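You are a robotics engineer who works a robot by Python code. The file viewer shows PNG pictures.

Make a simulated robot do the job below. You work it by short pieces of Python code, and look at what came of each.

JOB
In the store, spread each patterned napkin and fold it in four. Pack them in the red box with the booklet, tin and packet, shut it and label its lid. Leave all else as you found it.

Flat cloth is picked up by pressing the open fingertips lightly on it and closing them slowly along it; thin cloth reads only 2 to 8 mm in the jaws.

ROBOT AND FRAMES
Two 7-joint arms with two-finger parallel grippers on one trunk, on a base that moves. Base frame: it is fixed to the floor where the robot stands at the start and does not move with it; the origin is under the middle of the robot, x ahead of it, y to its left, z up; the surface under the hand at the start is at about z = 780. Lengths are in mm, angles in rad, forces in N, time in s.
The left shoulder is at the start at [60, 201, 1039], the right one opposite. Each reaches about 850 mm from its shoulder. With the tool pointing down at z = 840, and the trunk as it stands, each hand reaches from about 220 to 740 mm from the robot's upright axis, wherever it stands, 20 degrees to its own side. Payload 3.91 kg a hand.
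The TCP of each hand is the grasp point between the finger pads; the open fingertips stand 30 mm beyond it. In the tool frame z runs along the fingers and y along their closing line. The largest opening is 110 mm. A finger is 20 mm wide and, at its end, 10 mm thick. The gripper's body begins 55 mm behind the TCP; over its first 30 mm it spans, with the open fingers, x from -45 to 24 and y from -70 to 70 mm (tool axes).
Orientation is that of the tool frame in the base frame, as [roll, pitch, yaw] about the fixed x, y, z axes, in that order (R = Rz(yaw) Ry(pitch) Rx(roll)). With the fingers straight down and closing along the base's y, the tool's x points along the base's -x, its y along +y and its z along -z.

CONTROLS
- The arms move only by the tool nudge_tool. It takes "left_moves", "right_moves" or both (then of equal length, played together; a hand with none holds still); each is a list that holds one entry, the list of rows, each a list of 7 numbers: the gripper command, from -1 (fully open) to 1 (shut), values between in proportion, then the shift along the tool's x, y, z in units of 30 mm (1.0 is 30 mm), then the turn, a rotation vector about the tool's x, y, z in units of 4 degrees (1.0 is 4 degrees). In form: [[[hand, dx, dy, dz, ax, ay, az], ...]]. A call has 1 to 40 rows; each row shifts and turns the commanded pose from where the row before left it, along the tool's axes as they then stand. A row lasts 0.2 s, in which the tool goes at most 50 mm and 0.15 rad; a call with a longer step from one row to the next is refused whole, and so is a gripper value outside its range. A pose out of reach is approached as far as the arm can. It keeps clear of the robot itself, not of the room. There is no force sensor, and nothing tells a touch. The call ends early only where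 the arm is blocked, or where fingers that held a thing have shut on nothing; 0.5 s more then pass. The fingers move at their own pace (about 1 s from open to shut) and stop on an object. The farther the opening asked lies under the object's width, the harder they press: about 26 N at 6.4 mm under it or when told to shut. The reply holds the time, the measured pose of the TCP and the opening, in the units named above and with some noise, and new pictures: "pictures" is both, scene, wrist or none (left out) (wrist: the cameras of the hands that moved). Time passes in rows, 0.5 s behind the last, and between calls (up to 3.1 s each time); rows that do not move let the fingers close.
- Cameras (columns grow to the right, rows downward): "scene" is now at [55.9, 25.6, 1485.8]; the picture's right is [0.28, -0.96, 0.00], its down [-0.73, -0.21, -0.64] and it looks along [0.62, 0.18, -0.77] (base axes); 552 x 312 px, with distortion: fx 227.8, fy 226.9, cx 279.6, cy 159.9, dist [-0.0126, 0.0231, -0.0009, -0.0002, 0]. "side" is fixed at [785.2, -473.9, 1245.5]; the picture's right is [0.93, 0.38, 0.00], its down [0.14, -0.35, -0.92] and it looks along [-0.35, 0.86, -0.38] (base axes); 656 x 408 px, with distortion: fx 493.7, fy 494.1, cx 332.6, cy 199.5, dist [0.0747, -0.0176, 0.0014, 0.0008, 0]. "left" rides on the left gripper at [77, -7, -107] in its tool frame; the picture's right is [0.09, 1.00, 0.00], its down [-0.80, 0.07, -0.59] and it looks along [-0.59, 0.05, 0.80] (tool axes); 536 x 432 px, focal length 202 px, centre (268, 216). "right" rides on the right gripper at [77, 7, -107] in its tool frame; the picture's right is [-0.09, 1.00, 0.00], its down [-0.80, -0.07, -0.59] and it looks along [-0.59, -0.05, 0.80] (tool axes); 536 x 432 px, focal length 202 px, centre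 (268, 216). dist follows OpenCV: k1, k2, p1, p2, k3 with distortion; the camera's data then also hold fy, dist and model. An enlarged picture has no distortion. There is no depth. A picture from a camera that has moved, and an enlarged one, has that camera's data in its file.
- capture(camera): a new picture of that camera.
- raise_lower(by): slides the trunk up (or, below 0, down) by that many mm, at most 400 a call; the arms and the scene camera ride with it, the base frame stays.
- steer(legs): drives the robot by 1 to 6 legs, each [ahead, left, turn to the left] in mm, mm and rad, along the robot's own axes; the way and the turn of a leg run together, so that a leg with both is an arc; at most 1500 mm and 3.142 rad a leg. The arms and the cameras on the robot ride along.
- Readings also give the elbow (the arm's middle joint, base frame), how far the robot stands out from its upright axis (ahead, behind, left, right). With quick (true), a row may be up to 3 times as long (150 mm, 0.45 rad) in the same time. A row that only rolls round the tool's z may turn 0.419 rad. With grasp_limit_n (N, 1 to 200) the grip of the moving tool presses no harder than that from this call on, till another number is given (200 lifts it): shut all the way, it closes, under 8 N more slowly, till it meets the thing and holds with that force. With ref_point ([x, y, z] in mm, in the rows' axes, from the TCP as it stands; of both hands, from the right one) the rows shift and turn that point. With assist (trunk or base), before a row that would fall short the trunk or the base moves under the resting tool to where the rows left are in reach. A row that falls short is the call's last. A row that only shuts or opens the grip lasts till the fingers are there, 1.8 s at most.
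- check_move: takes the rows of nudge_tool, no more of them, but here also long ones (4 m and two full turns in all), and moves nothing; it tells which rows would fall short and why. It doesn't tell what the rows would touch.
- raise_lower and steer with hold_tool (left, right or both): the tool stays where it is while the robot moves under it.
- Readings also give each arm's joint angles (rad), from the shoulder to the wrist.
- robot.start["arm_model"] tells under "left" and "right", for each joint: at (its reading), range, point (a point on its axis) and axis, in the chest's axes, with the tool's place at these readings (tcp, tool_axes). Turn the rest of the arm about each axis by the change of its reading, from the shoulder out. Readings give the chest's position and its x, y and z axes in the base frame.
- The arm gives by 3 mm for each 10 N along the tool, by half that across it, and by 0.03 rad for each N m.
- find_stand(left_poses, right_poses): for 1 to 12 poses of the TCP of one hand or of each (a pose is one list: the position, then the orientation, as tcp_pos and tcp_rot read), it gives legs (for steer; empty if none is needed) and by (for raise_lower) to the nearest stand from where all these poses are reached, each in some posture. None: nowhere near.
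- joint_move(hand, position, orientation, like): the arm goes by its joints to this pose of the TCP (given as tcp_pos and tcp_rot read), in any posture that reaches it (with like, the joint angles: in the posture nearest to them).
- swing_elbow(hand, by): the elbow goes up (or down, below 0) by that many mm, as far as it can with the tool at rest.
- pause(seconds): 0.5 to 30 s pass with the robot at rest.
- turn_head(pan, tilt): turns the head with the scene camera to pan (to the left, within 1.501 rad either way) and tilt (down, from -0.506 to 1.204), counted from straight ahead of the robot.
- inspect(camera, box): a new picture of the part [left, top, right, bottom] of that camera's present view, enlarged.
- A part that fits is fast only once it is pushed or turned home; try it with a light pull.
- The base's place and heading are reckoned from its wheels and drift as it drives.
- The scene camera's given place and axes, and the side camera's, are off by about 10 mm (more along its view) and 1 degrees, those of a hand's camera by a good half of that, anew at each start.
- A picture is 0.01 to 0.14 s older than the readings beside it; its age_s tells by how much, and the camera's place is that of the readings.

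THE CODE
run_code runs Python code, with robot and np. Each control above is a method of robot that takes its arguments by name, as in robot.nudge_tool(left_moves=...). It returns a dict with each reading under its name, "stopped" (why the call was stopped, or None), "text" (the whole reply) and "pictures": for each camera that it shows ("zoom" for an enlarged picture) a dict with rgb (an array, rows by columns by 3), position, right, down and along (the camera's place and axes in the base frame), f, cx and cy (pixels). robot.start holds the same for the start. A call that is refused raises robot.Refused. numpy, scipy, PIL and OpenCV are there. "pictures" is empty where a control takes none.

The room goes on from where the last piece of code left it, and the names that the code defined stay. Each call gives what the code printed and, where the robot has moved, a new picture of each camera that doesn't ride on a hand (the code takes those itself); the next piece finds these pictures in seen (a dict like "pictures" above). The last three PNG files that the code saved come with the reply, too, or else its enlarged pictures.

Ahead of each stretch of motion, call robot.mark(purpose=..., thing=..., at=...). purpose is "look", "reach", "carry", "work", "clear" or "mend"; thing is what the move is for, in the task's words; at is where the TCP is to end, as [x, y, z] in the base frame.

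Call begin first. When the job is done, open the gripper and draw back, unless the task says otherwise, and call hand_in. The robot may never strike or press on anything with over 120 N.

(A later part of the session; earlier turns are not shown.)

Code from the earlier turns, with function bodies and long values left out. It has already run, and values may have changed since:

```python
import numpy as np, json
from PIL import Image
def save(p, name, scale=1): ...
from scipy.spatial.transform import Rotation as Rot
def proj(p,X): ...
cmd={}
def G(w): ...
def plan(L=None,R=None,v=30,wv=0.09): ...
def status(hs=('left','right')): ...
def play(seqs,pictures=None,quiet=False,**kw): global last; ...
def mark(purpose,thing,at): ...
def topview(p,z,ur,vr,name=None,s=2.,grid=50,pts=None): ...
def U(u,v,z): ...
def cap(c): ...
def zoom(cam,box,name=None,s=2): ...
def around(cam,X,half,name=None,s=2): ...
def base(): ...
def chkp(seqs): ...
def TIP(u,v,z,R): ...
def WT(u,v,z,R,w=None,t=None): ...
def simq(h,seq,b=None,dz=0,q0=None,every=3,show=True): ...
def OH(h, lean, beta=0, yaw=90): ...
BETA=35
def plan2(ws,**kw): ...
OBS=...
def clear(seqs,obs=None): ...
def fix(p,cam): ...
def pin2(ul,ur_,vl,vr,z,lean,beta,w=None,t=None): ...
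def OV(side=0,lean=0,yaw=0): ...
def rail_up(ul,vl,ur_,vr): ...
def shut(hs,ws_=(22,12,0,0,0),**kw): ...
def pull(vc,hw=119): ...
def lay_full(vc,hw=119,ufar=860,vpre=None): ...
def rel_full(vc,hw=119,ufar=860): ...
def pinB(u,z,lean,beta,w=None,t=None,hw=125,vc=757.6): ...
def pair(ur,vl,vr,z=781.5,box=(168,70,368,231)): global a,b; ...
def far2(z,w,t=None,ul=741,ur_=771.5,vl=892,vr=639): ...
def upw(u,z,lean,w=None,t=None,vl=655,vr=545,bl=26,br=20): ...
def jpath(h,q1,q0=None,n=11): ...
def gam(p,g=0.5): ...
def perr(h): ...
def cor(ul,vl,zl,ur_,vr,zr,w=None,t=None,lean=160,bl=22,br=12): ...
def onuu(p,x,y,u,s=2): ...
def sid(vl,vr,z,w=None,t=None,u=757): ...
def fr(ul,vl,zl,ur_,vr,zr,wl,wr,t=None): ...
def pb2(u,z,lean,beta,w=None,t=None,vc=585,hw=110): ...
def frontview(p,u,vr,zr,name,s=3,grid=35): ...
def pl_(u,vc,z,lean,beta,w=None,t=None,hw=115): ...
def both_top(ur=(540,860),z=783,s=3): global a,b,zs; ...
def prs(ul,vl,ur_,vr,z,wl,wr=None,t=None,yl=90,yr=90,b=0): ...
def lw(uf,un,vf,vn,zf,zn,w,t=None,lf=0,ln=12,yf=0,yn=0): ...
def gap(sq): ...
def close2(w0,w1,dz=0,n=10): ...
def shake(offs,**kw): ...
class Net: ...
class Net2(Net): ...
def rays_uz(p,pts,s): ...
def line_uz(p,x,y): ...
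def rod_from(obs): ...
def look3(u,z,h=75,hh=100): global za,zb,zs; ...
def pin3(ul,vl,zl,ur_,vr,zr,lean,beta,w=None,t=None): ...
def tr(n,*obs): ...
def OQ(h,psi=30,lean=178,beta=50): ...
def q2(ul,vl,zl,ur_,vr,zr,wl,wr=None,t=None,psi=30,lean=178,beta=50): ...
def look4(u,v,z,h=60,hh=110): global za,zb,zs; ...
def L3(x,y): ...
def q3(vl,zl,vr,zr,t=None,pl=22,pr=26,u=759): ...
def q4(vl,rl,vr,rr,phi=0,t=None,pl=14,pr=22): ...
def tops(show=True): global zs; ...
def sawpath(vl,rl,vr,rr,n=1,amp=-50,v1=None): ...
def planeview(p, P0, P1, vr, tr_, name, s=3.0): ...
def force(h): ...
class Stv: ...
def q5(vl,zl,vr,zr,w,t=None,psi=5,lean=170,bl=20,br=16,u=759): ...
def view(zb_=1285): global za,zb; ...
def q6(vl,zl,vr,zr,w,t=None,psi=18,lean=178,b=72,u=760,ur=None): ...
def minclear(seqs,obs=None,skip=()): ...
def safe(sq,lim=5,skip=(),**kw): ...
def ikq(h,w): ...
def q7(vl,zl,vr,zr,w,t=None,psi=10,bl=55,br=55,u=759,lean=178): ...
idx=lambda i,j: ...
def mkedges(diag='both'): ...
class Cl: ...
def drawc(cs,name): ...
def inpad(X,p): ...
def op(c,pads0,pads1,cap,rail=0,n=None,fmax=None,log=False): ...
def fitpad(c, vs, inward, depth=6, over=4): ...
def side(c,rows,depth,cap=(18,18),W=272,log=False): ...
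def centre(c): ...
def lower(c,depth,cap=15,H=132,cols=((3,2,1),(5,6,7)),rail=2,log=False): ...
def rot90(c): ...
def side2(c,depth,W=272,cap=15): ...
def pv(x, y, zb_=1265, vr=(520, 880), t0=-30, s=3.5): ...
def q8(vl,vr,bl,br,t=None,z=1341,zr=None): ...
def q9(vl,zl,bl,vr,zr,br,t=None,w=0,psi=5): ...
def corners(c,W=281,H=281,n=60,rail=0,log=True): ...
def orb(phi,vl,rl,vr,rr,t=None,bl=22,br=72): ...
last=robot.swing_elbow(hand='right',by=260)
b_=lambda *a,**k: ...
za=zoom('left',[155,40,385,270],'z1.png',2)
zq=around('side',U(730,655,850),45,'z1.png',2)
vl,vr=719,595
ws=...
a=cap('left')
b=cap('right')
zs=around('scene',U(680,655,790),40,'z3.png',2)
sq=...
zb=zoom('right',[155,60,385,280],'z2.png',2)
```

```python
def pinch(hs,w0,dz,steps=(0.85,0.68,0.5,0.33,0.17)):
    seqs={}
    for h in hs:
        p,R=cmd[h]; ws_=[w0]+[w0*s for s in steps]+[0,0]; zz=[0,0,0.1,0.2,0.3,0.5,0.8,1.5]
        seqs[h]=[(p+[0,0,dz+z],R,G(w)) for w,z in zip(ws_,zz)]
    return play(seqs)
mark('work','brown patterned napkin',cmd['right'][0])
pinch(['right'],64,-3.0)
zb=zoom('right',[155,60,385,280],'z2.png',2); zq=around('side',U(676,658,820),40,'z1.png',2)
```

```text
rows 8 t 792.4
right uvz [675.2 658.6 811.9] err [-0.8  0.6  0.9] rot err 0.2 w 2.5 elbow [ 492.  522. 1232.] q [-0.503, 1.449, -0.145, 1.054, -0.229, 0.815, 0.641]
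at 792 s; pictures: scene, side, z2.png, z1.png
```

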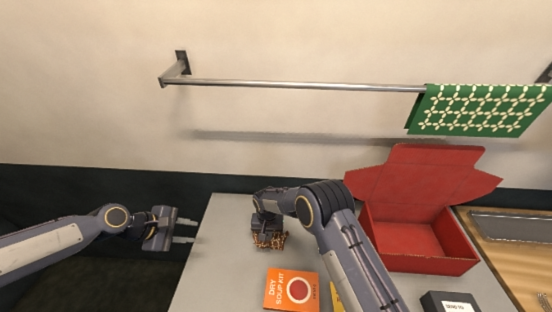

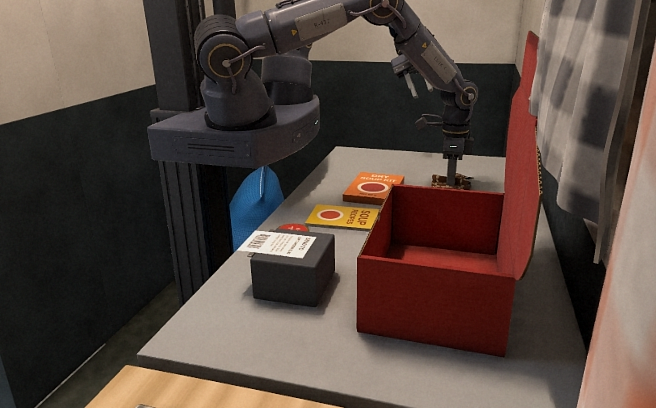

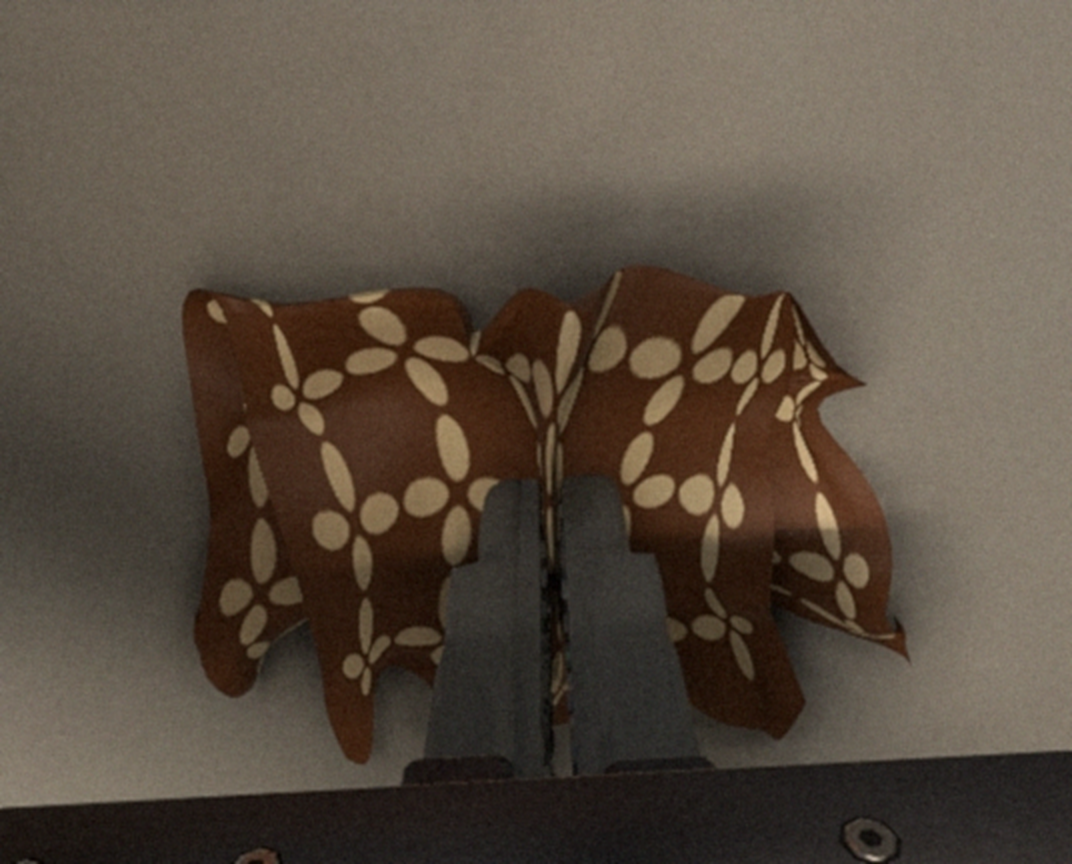

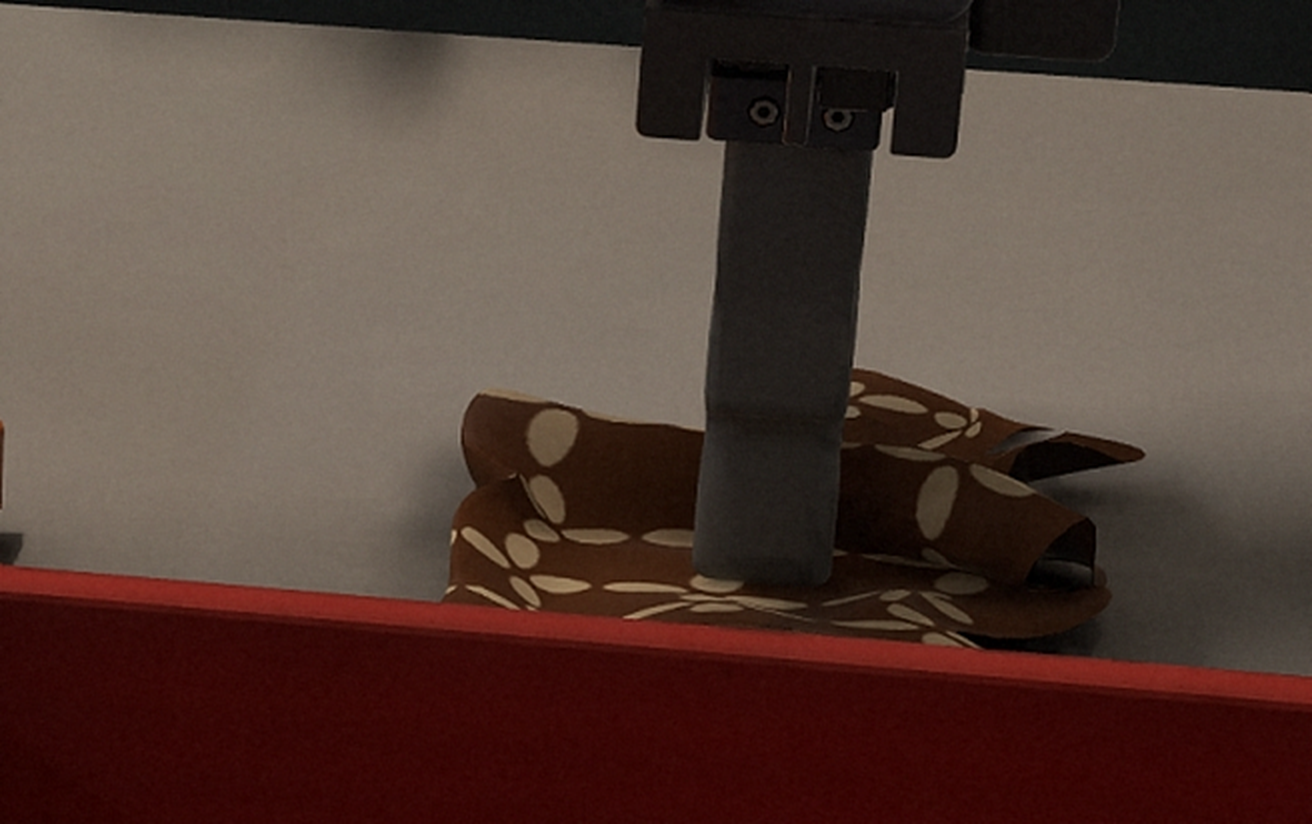

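```python
mark('work','brown patterned napkin',TIP(676,625,880,OV(5)))
sq=plan(R=[WT(676,657,820,OV(0),0),WT(676,645,866,OV(3),0),WT(676,622,880,OV(7),0,t=1.5)],v=20); safe(sq)
zb=zoom('right',[155,60,385,280],'z2.png',2); zs=around('scene',U(676,625,850),35,'z3.png',2); zq=around('side',U(676,625,850),40,'z1.png',2)
```

```text
6 rows: every row is in reach
min clearance 101 ('right', 'table', 0)
rows 6 t 794.6
right uvz [674.8 618.6 910.1] err [-1.2  0.2  0.3] rot err 0.5 w 2.5 elbow [ 478.  455. 1314.] q [-0.428, 1.141, -0.082, 1.285, -0.188, 0.819, 0.524]
at 796 s; pictures: scene, side, z2.png, z3.png, z1.png
```

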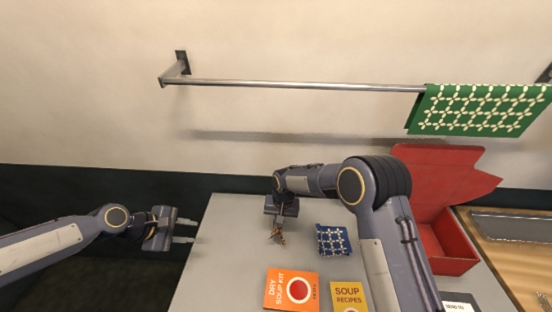

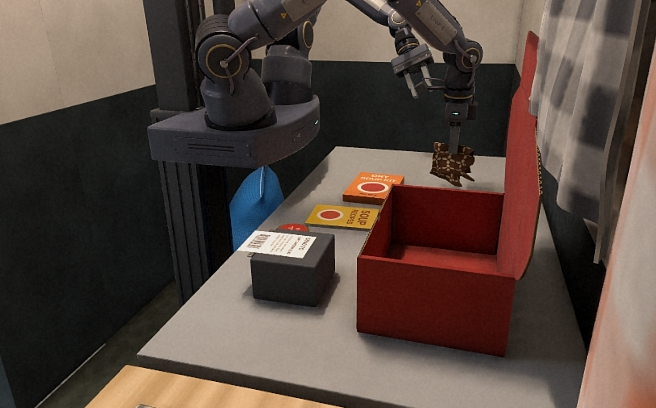

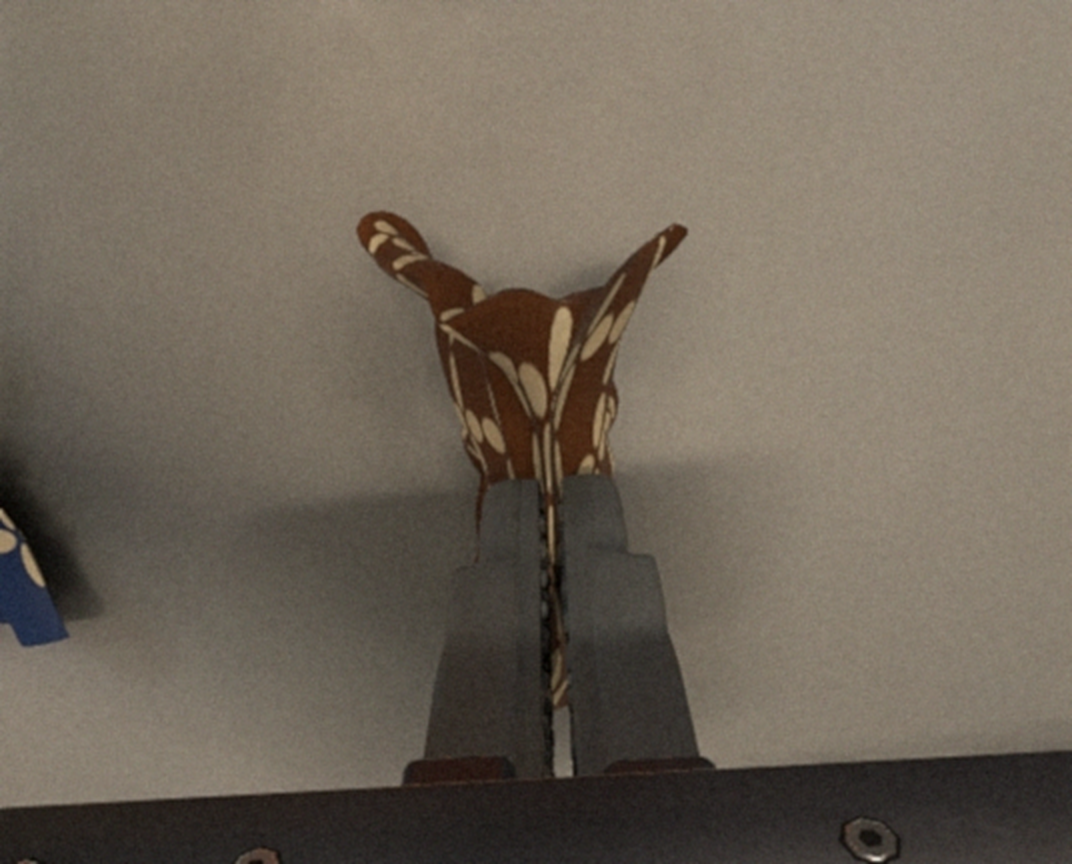

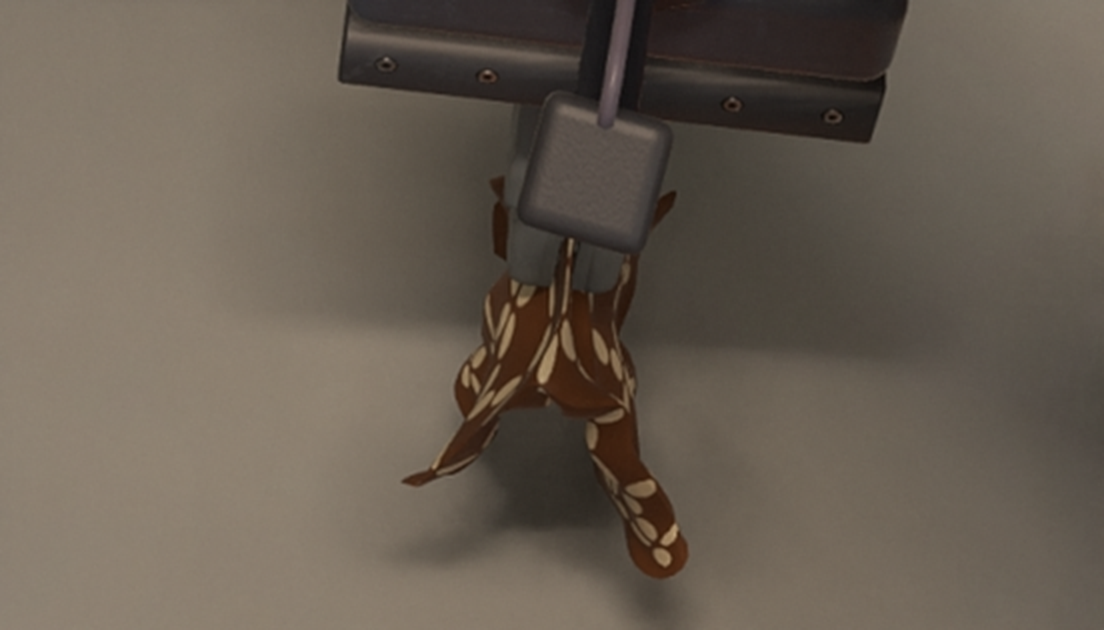

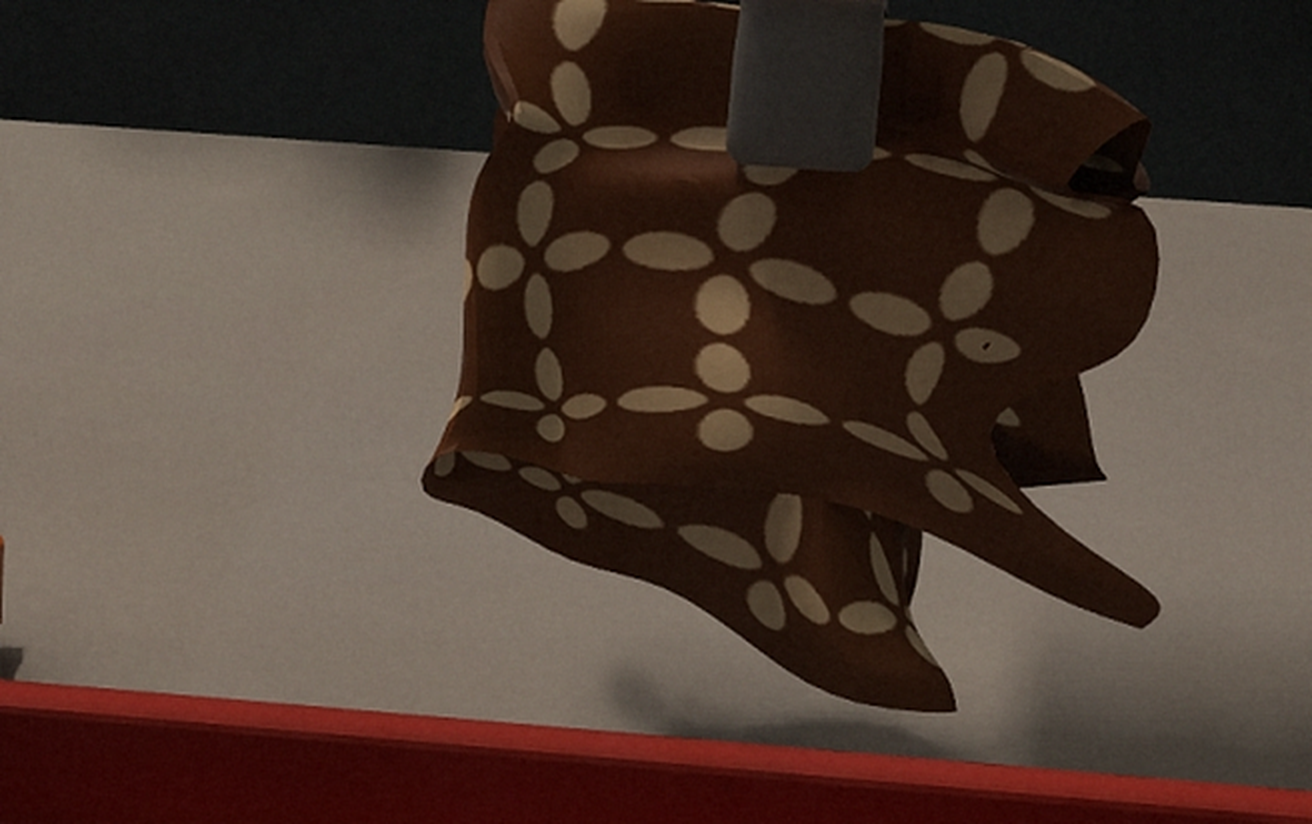

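```python
status()
ps=cap('scene'); save(ps,'a.png',2)
zs=around('side',U(676,622,840),60,'b.png',2)
zl=around('left',U(676,622,840),110,'c.png',2)
```

```text
left uvz [562.6 882.5 997.3] err [1.4 0.5 1.2] rot err 0.3 w 35.8 elbow [ 226. 1078. 1310.] q [1.456, 0.689, 1.178, 2.033, -0.515, 0.555, 1.309]
right uvz [674.8 618.6 910.1] err [-1.2  0.2  0.3] rot err 0.5 w 2.5 elbow [ 478.  455. 1314.] q [-0.428, 1.141, -0.082, 1.285, -0.188, 0.819, 0.524]
at 796 s; pictures: a.png, b.png, c.png
```

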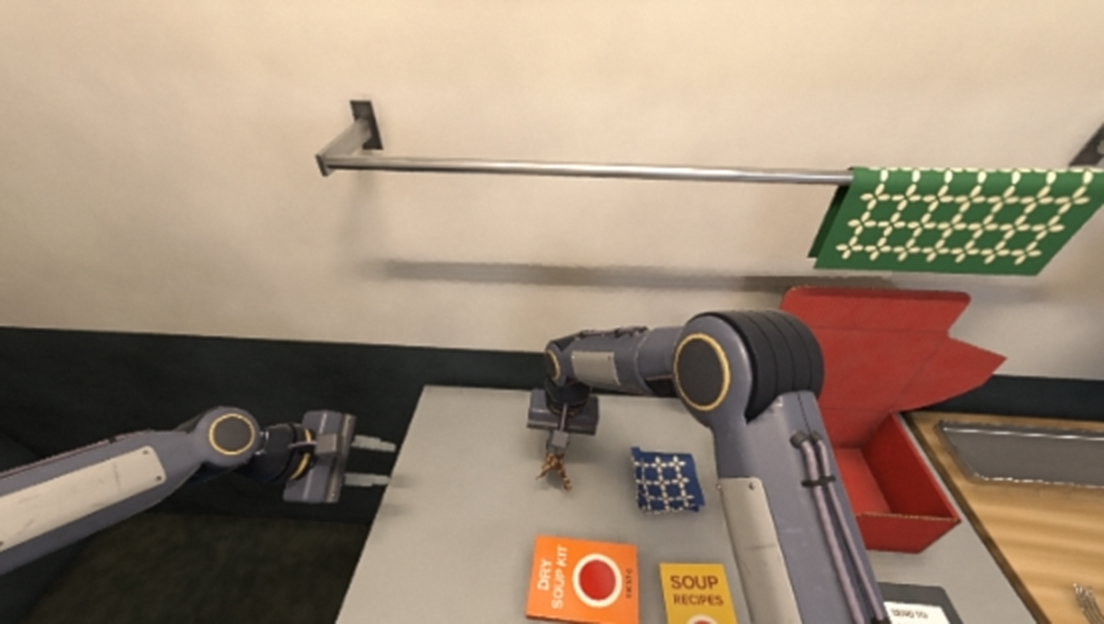

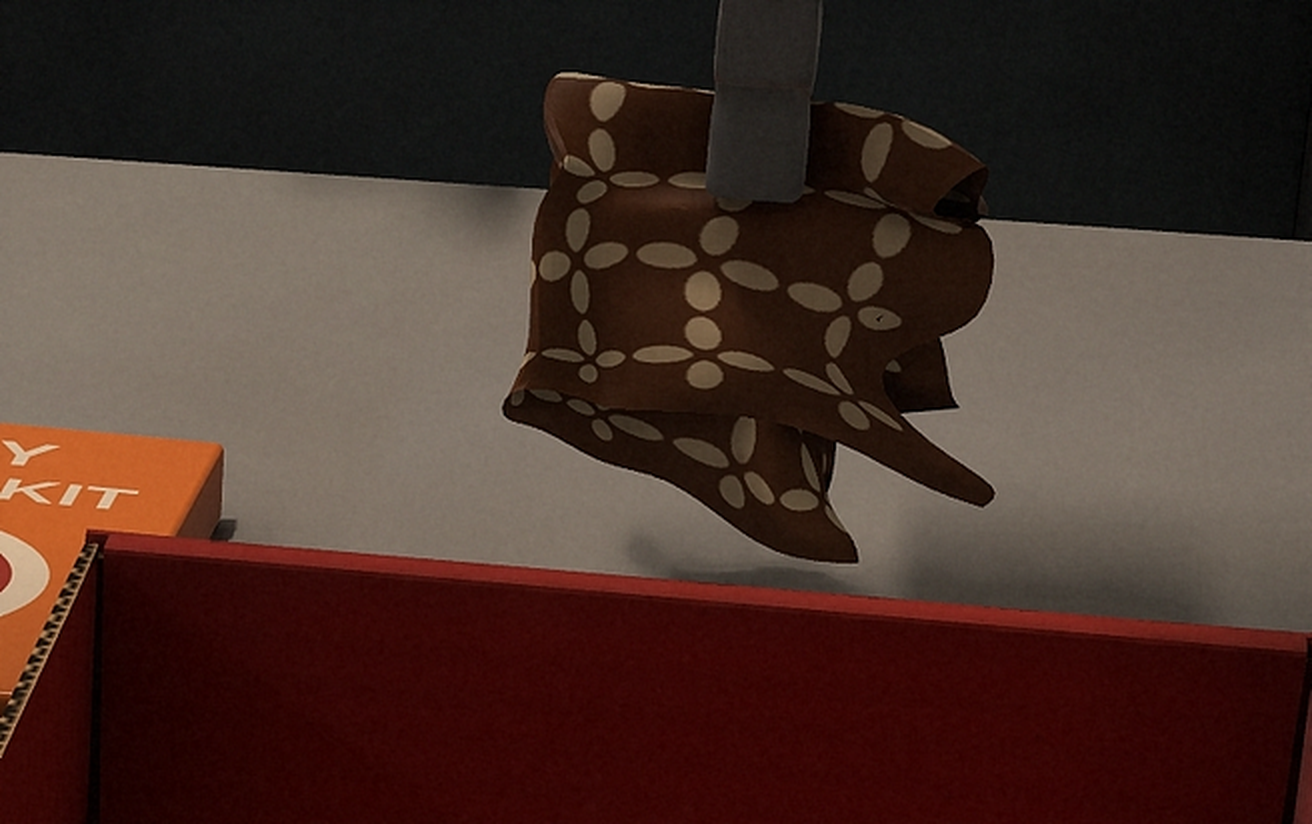

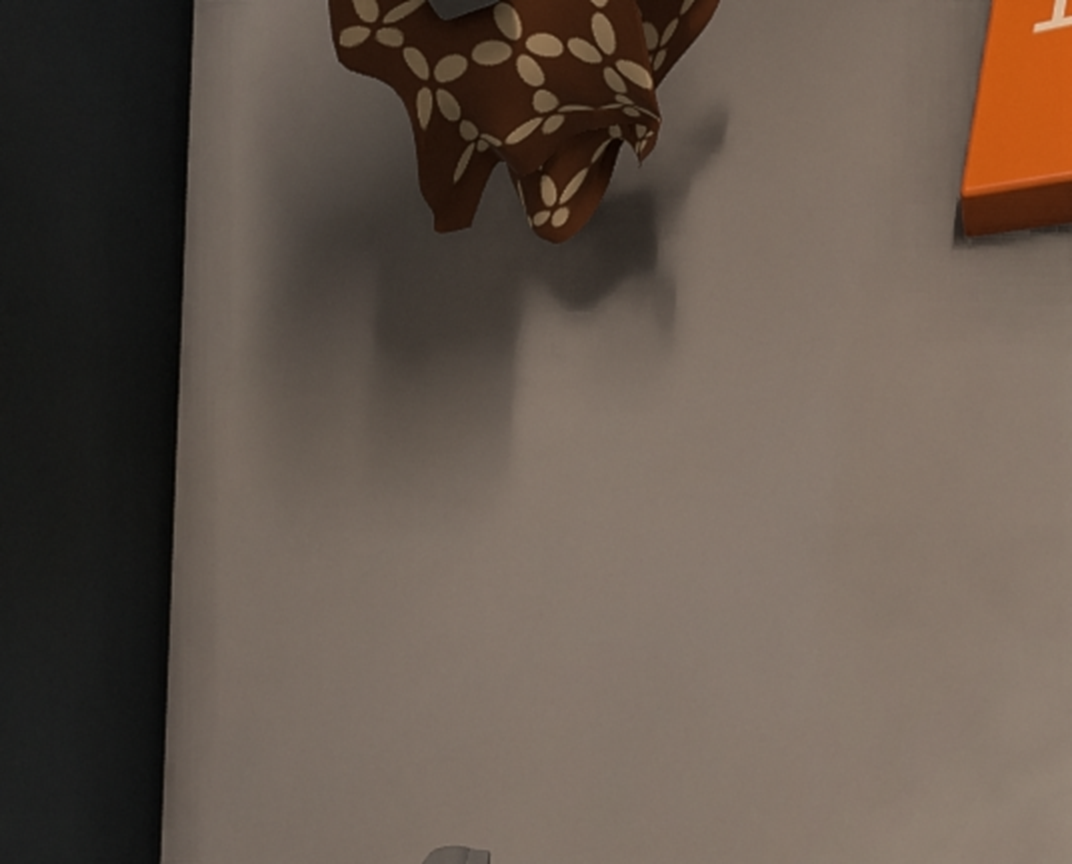

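```python
mark('work','brown napkin: second fold',TIP(676,543,792,OV(30)))
sq=plan(R=[WT(676,622,868,OV(22),0),WT(676,596,842,OV(34),0),WT(676,568,815,OV(36),0),WT(676,550,800,OV(33),0),WT(676,543,792,OV(30),0,t=1.5)],v=18)
safe(sq)
zs=around('side',U(676,570,800),70,'b.png',2)
zl=around('left',U(676,570,790),120,'c.png',2)
za=around('scene',U(676,570,790),50,'a.png',2)
```

```text
11 rows: every row is in reach
min clearance 48 ('right', 'wingL', 8)
rows 11 t 798.7
right uvz [674.5 527.9 818.5] err [-1.5 -0.1  0.5] rot err 0.3 w 2.5 elbow [ 510.  294. 1229.] q [0.168, 1.222, 0.23, 1.396, -0.082, 0.555, -0.021]
at 799 s; pictures: scene, side, b.png, c.png, a.png
```

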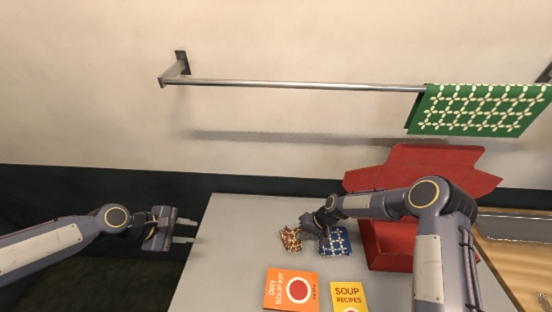

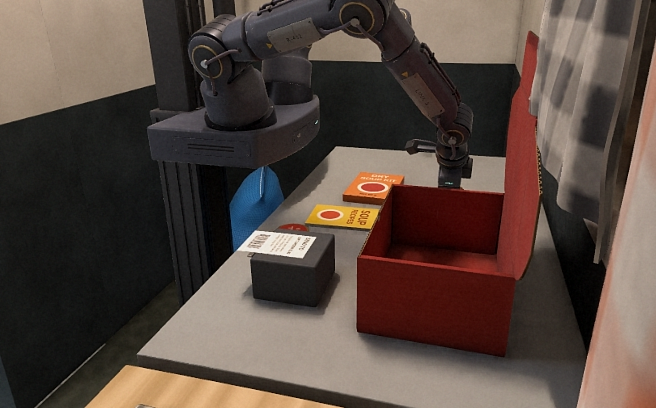

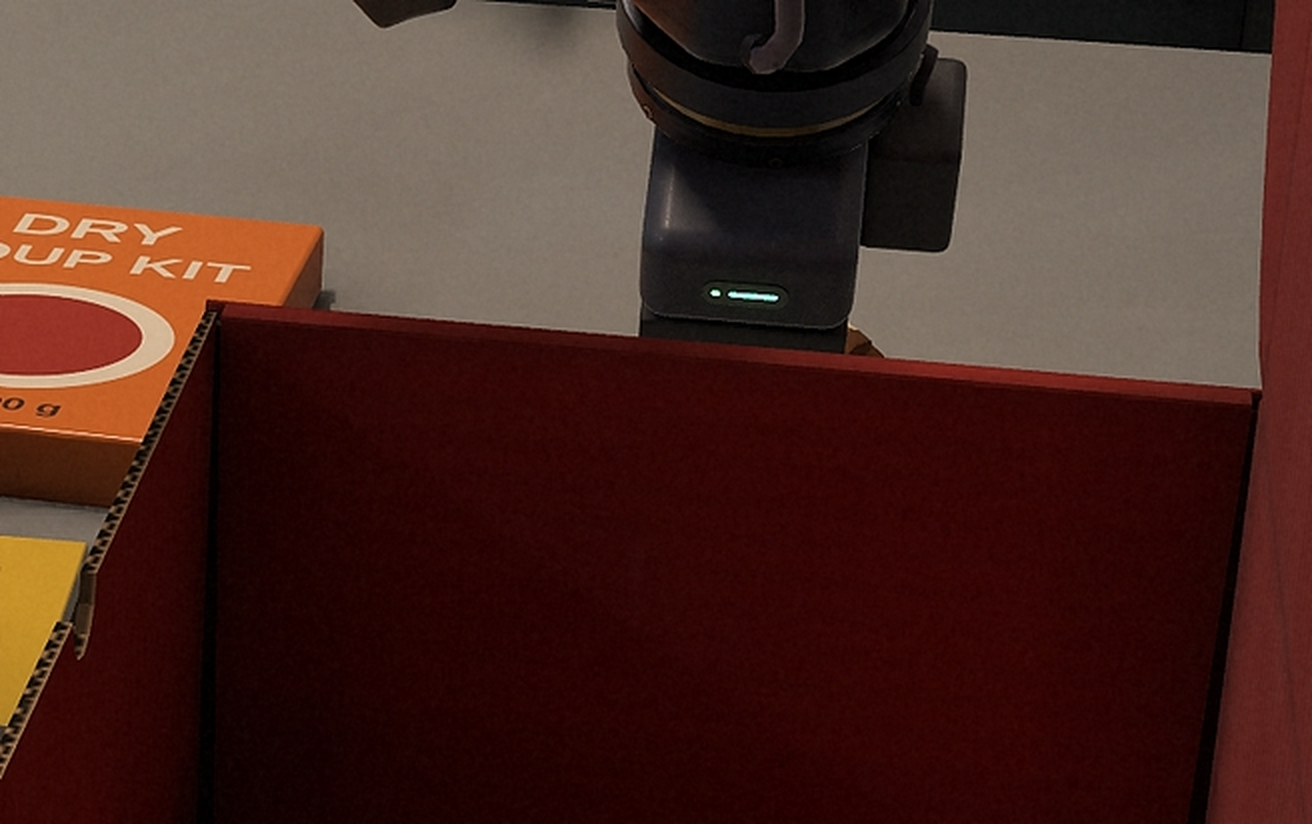

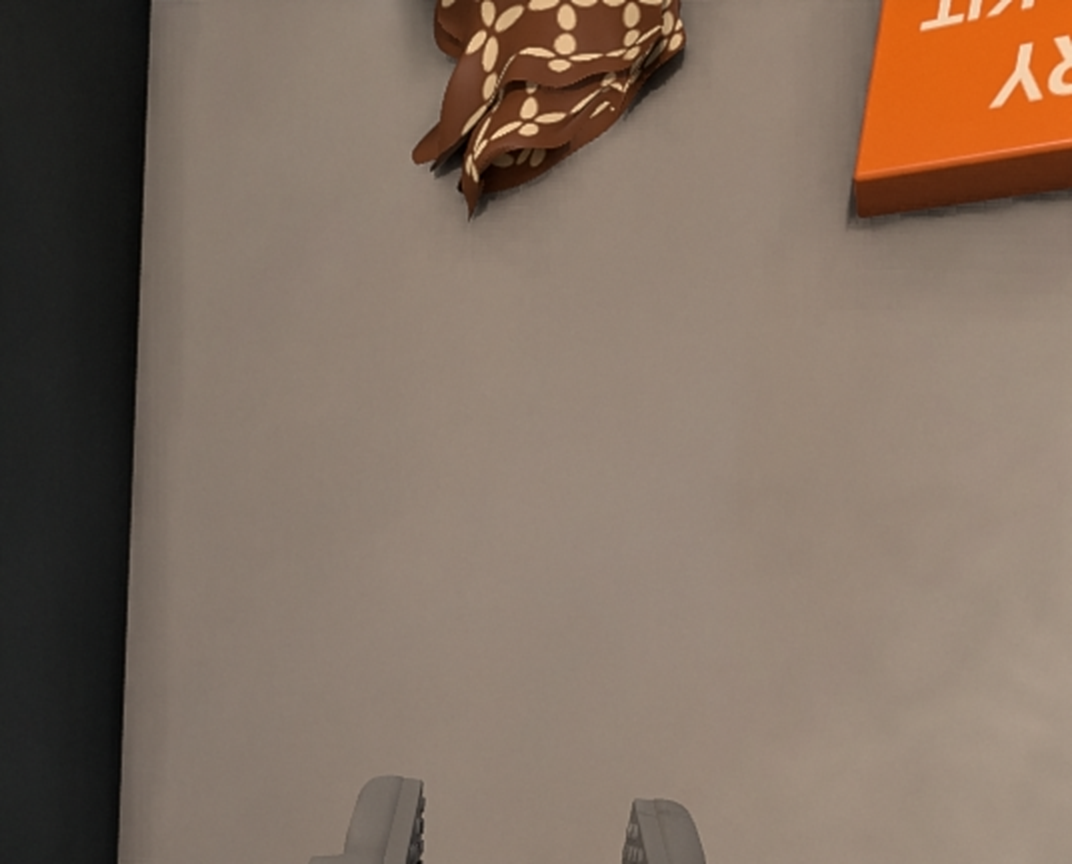

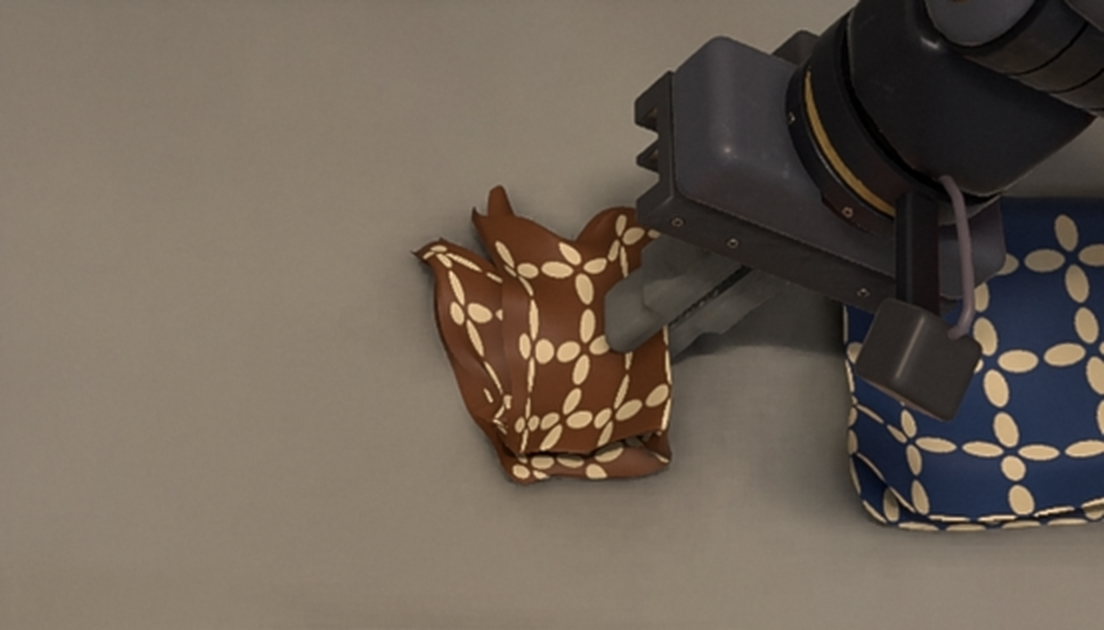

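```python
mark('clear','brown napkin',TIP(610,470,930,OV(8,15)))
sq=plan(R=[WT(676,535,798,OV(26),30,t=3),WT(676,516,806,OV(18),40,t=2),WT(668,498,850,OV(12,3),40),WT(610,470,930,OV(8,15),36)],v=30)
safe(sq)
za=around('scene',U(676,520,790),60,'a.png',2)
zr=cap('right'); save(zr,'b.png',2)
print(OBS)
```

```text
11 rows: every row is in reach
min clearance 49 ('right', 'wingL', 1)
rows 11 t 801.5
right uvz [601.3 466.6 960.1] err [-0.9  0.7  1.4] rot err 0.2 w 35.0 elbow [ 389.  366. 1416.] q [-0.387, 0.66, -0.278, 1.993, -0.279, 0.295, 0.408]
{'table': ([285, -130, 700], [895, 952, 780]), 'wall': ([912, -999, 0], [999, 2000, 2000]), 'packet': ([422, 470, 780], [556, 652, 802]), 'box': ([572, -2, 780], [778, 303, 913]), 'lid': ([772, -2, 913], [782, 303, 1190]), 'wingL': ([772, 303, 935], [782, 402, 1110]), 'green': ([742, -5, 1237], [774, 282, 1385]), 'rod': ([748, -130, 1350], [772, 930, 1380]), 'bracket': ([745, 915, 1335], [912, 965, 1385])}
at 802 s; pictures: scene, side, a.png, b.png
```

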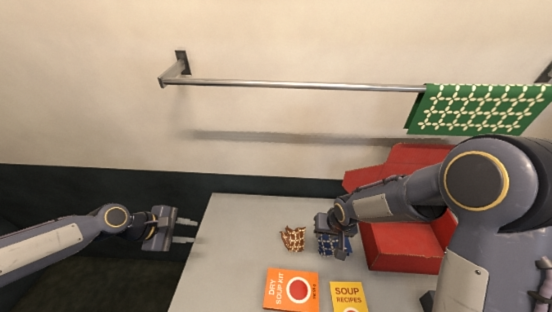

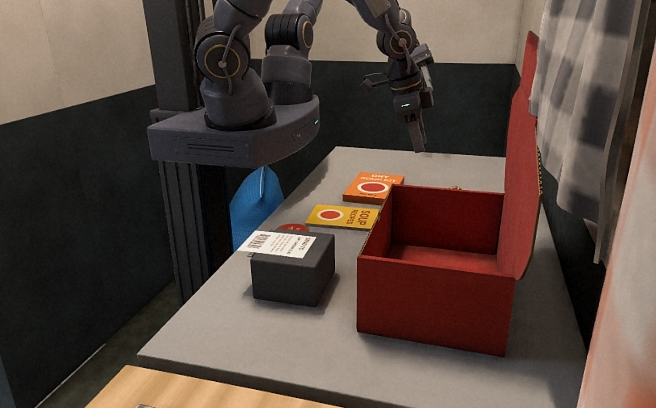

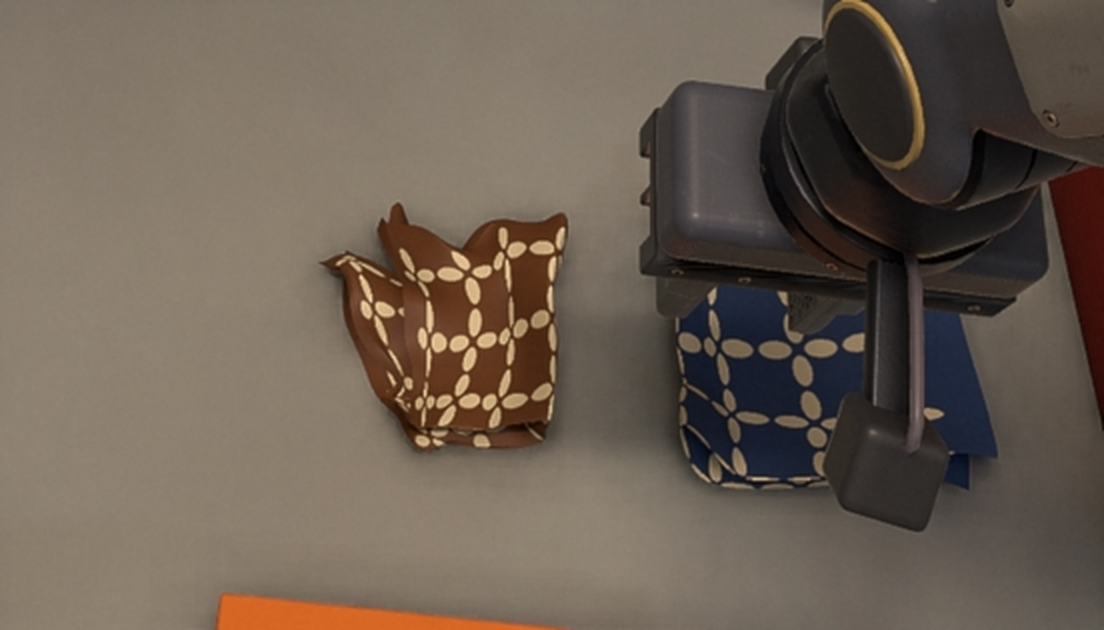

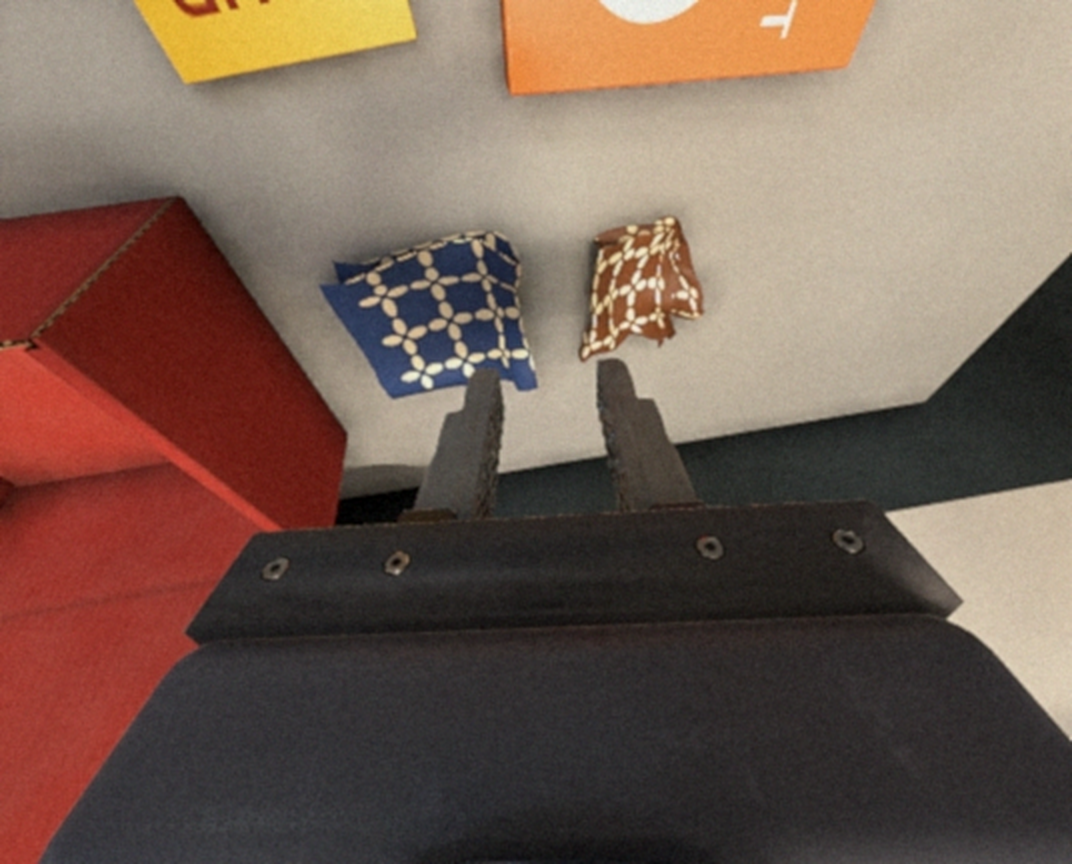

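```python
print(last['stands out'], base(), BETA)
print([k for k in last.keys()])
```

```text
[490.0, 290.0, 570.0, 290.0] [136.3 585.8  -0.2] 35
['stopped', 'text', 'time_s', 'left_tcp_pos', 'left_tcp_rot', 'left_grip_width', 'left_joint angles', 'left_elbow', 'right_tcp_pos', 'right_tcp_rot', 'right_grip_width', 'right_joint angles', 'right_elbow', "right joints allow a turn about the tool's z of", 'trunk travel left (down, up)', 'robot x, y, heading', 'stands out', 'chest position', 'chest axes', 'head pan, tilt', 'pictures']
at 802 s; pictures: none, as the robot has not moved
```

```python
print(robot.start['pictures'].keys(), robot.start['stands out'])
Image.fromarray(np.array(robot.start['pictures']['scene']['rgb']).astype(np.uint8)).resize((1104,624),Image.LANCZOS).save('a.png')
Image.fromarray(np.array(robot.start['pictures']['side']['rgb']).astype(np.uint8)).resize((1312,816),Image.LANCZOS).save('b.png')
z=zoom('side',[0,180,330,408],'c.png',2)
import os; print(os.getcwd(), sorted(os.listdir('.'))[:80])
```

```text
dict_keys(['scene', 'right', 'left', 'side']) [500.0, 290.0, 500.0, 320.0]
/workdir/runs/start0 ['.link', '.mark', '.new', '.shown', 'a.png', 'b.png', 'c.png', 'l.png', 'm.png', 'now.json', 'pics', 'printed.txt', 'r.png', 's.png', 's1.png', 'sim.png', 't1.png', 't2.png', 't3.png', 'z0.png', 'z1.png', 'z2.png', 'z3.png', 'z4.png']
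at 802 s; pictures: a.png, b.png, c.png
```

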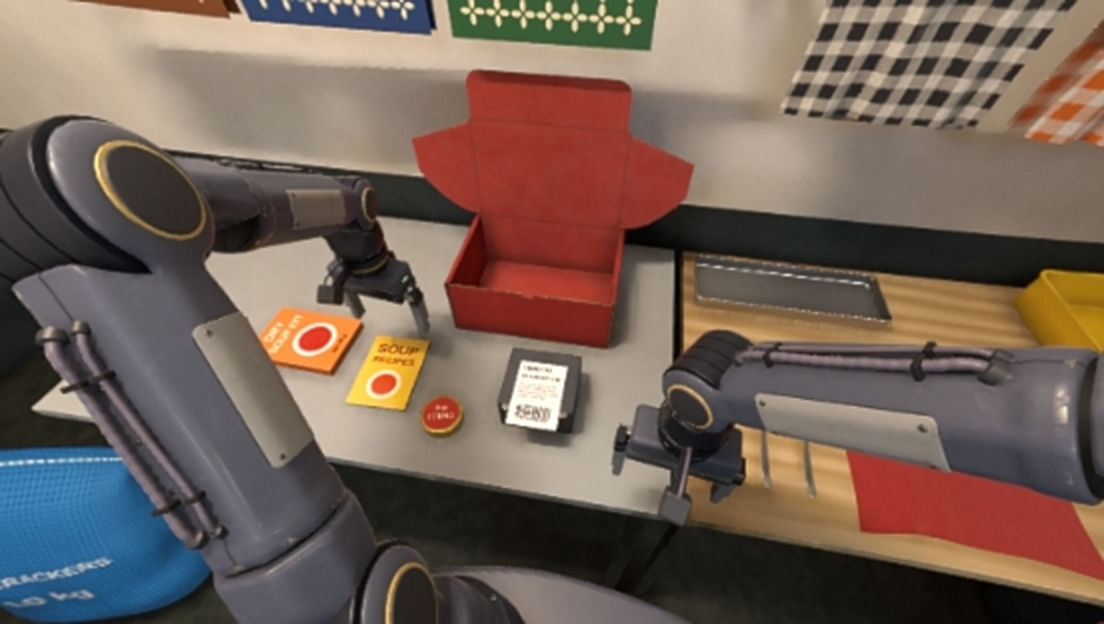

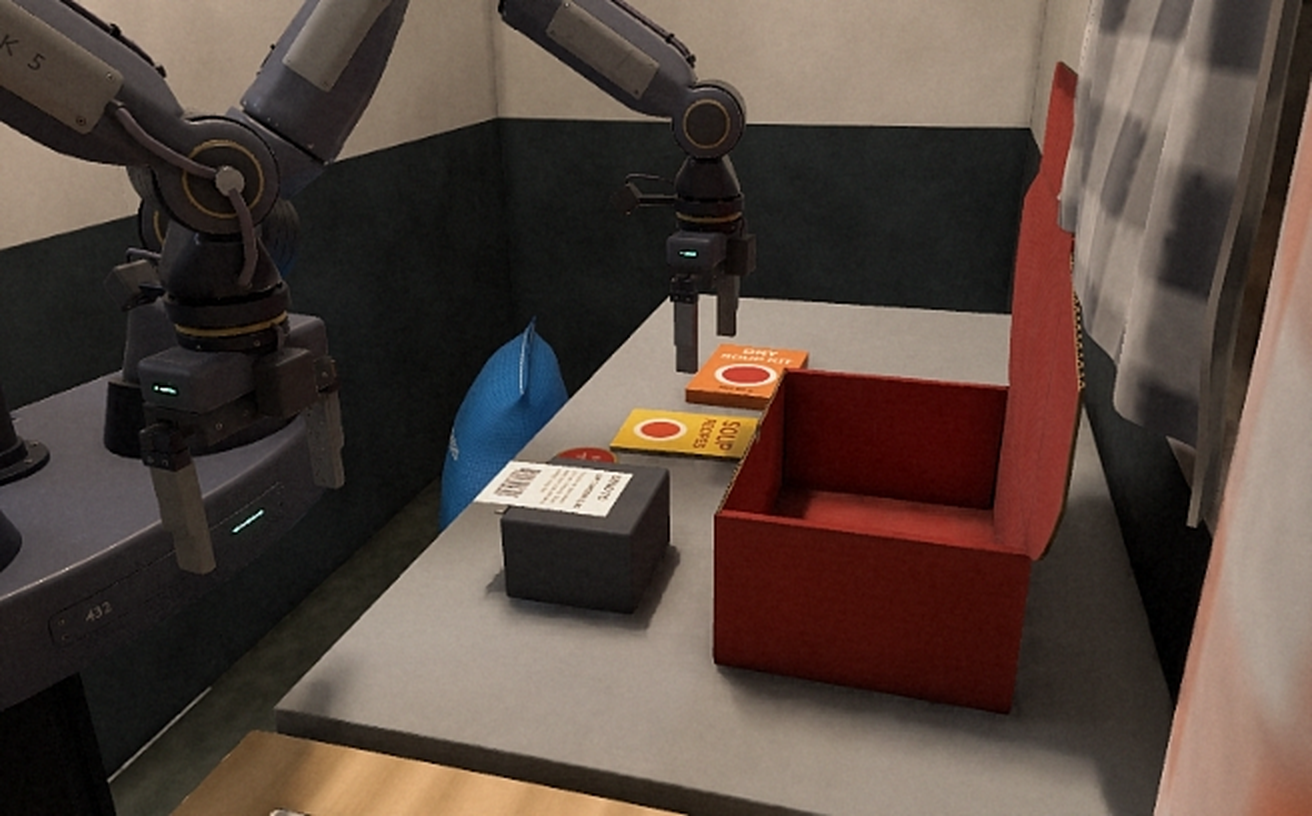

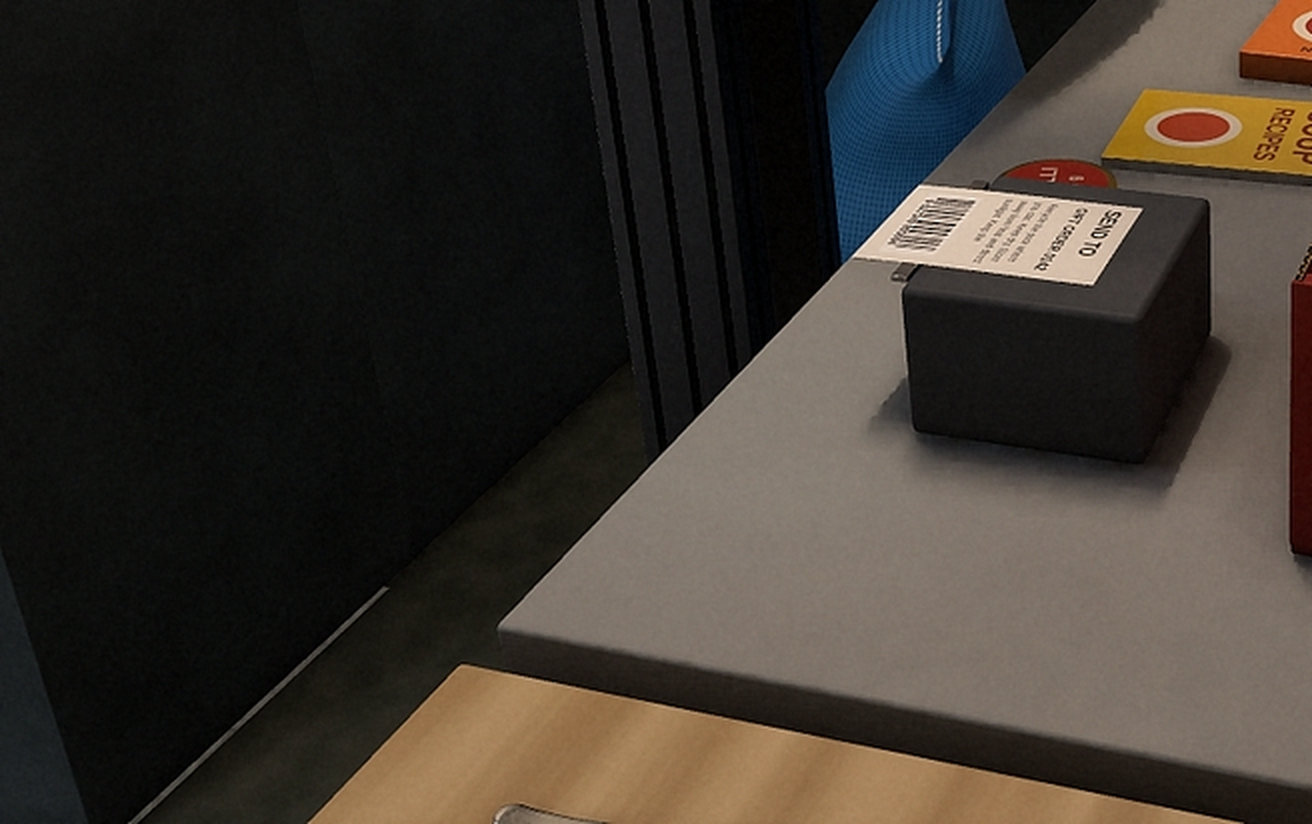

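```python
DV=586-300
L=[WT(585,745,1030,OH('left',48,40),32),WT(610,625,1100,OH('left',72,42)),WT(640,560,1168,OH('left',108,38)),WT(680,261+DV,1195,OH('left',130,35))]
R=[WT(600,410,1000,OH('right',48,40),32),WT(610,345,1095,OH('right',72,42)),WT(640,308,1168,OH('right',108,38)),WT(680,15+DV,1195,OH('right',130,35))]
sq=plan(L=L,R=R,v=42,wv=0.13)
chkp(sq); clear(sq)
for h in sq: simq(h,sq[h])
```

```text
27 rows: every row is in reach
  left clearance {}
  right clearance {}
  left 0 [1.06, 0.43, 0.59, 2.03, 0.32, 0.51, 0.57] err 0 margin 0.62 elbow [ 271. 1009. 1384.]
  left 3 [0.42, 0.37, -0.16, 2.06, 0.88, 0.65, 0.08] err 0 margin 0.59 elbow [ 312.  942. 1418.]
  left 6 [0.39, 0.35, -0.16, 2.12, 1.02, 0.64, -0.06] err 0 margin 0.54 elbow [ 308.  938. 1421.]
  left 9 [0.35, 0.34, -0.14, 2.19, 1.23, 0.64, -0.28] err 0 margin 0.46 elbow [ 306.  933. 1425.]
  left 12 [0.29, 0.34, -0.12, 2.26, 1.49, 0.68, -0.54] err 0 margin 0.39 elbow [ 308.  927. 1427.]
  left 15 [0.09, 0.37, -0.03, 2.36, 2.09, 0.72, -1.09] err 0 margin 0.29 elbow [ 321.  906. 1431.]
  left 18 [-0.1, 0.49, 0.04, 2.37, 2.55, 0.99, -1.6] err 0 margin 0.28 elbow [ 359.  875. 1423.]
  left 21 [-0.17, 0.65, 0.07, 2.32, 2.68, 1.3, -1.9] err 0 margin 0.19 elbow [ 401.  846. 1403.]
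  left 24 [-0.18, 0.84, 0.07, 2.13, 2.58, 1.57, -2.12] err 0 margin 0.28 elbow [ 446.  823. 1367.]
  left 26 [-0.17, 0.92, 0.07, 1.98, 2.51, 1.65, -2.19] err 0 margin 0.35 elbow [ 465.  815. 1345.]
  right 0 [-0.28, 0.65, -0.16, 1.99, -0.46, 0.31, 0.57] err 0 margin 0.67 elbow [ 394.  346. 1411.]
  right 3 [-0.04, 0.61, 0.05, 2.01, -0.47, 0.29, 0.64] err 0 margin 0.64 elbow [ 390.  296. 1402.]
  right 6 [0.24, 0.56, 0.21, 2.06, 0.11, 0.23, 0.22] err 0 margin 0.59 elbow [ 371.  246. 1393.]
  right 9 [0.31, 0.51, 0.08, 2.13, 1.19, 0.4, -0.61] err 0 margin 0.53 elbow [ 353.  236. 1399.]
  right 12 [0.3, 0.48, -0.12, 2.18, 1.52, 0.69, -0.68] err 0 margin 0.47 elbow [ 345.  239. 1405.]
  right 15 [0.41, 0.37, -0.18, 2.17, 1.51, 0.96, -0.8] err 0 margin 0.48 elbow [ 309.  230. 1417.]
  right 18 [0.49, 0.35, -0.2, 2.12, 1.56, 1.22, -1.01] err 0 margin 0.54 elbow [ 299.  225. 1418.]
  right 21 [0.52, 0.43, -0.21, 2.06, 1.7, 1.46, -1.27] err 0 margin 0.54 elbow [ 320.  214. 1403.]
  right 24 [0.49, 0.6, -0.18, 1.91, 1.85, 1.72, -1.52] err 0 margin 0.29 elbow [ 366.  204. 1369.]
  right 26 [0.47, 0.7, -0.17, 1.79, 1.92, 1.82, -1.6] err 0 margin 0.18 elbow [ 391.  203. 1347.]
at 802 s; pictures: scene, side
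```

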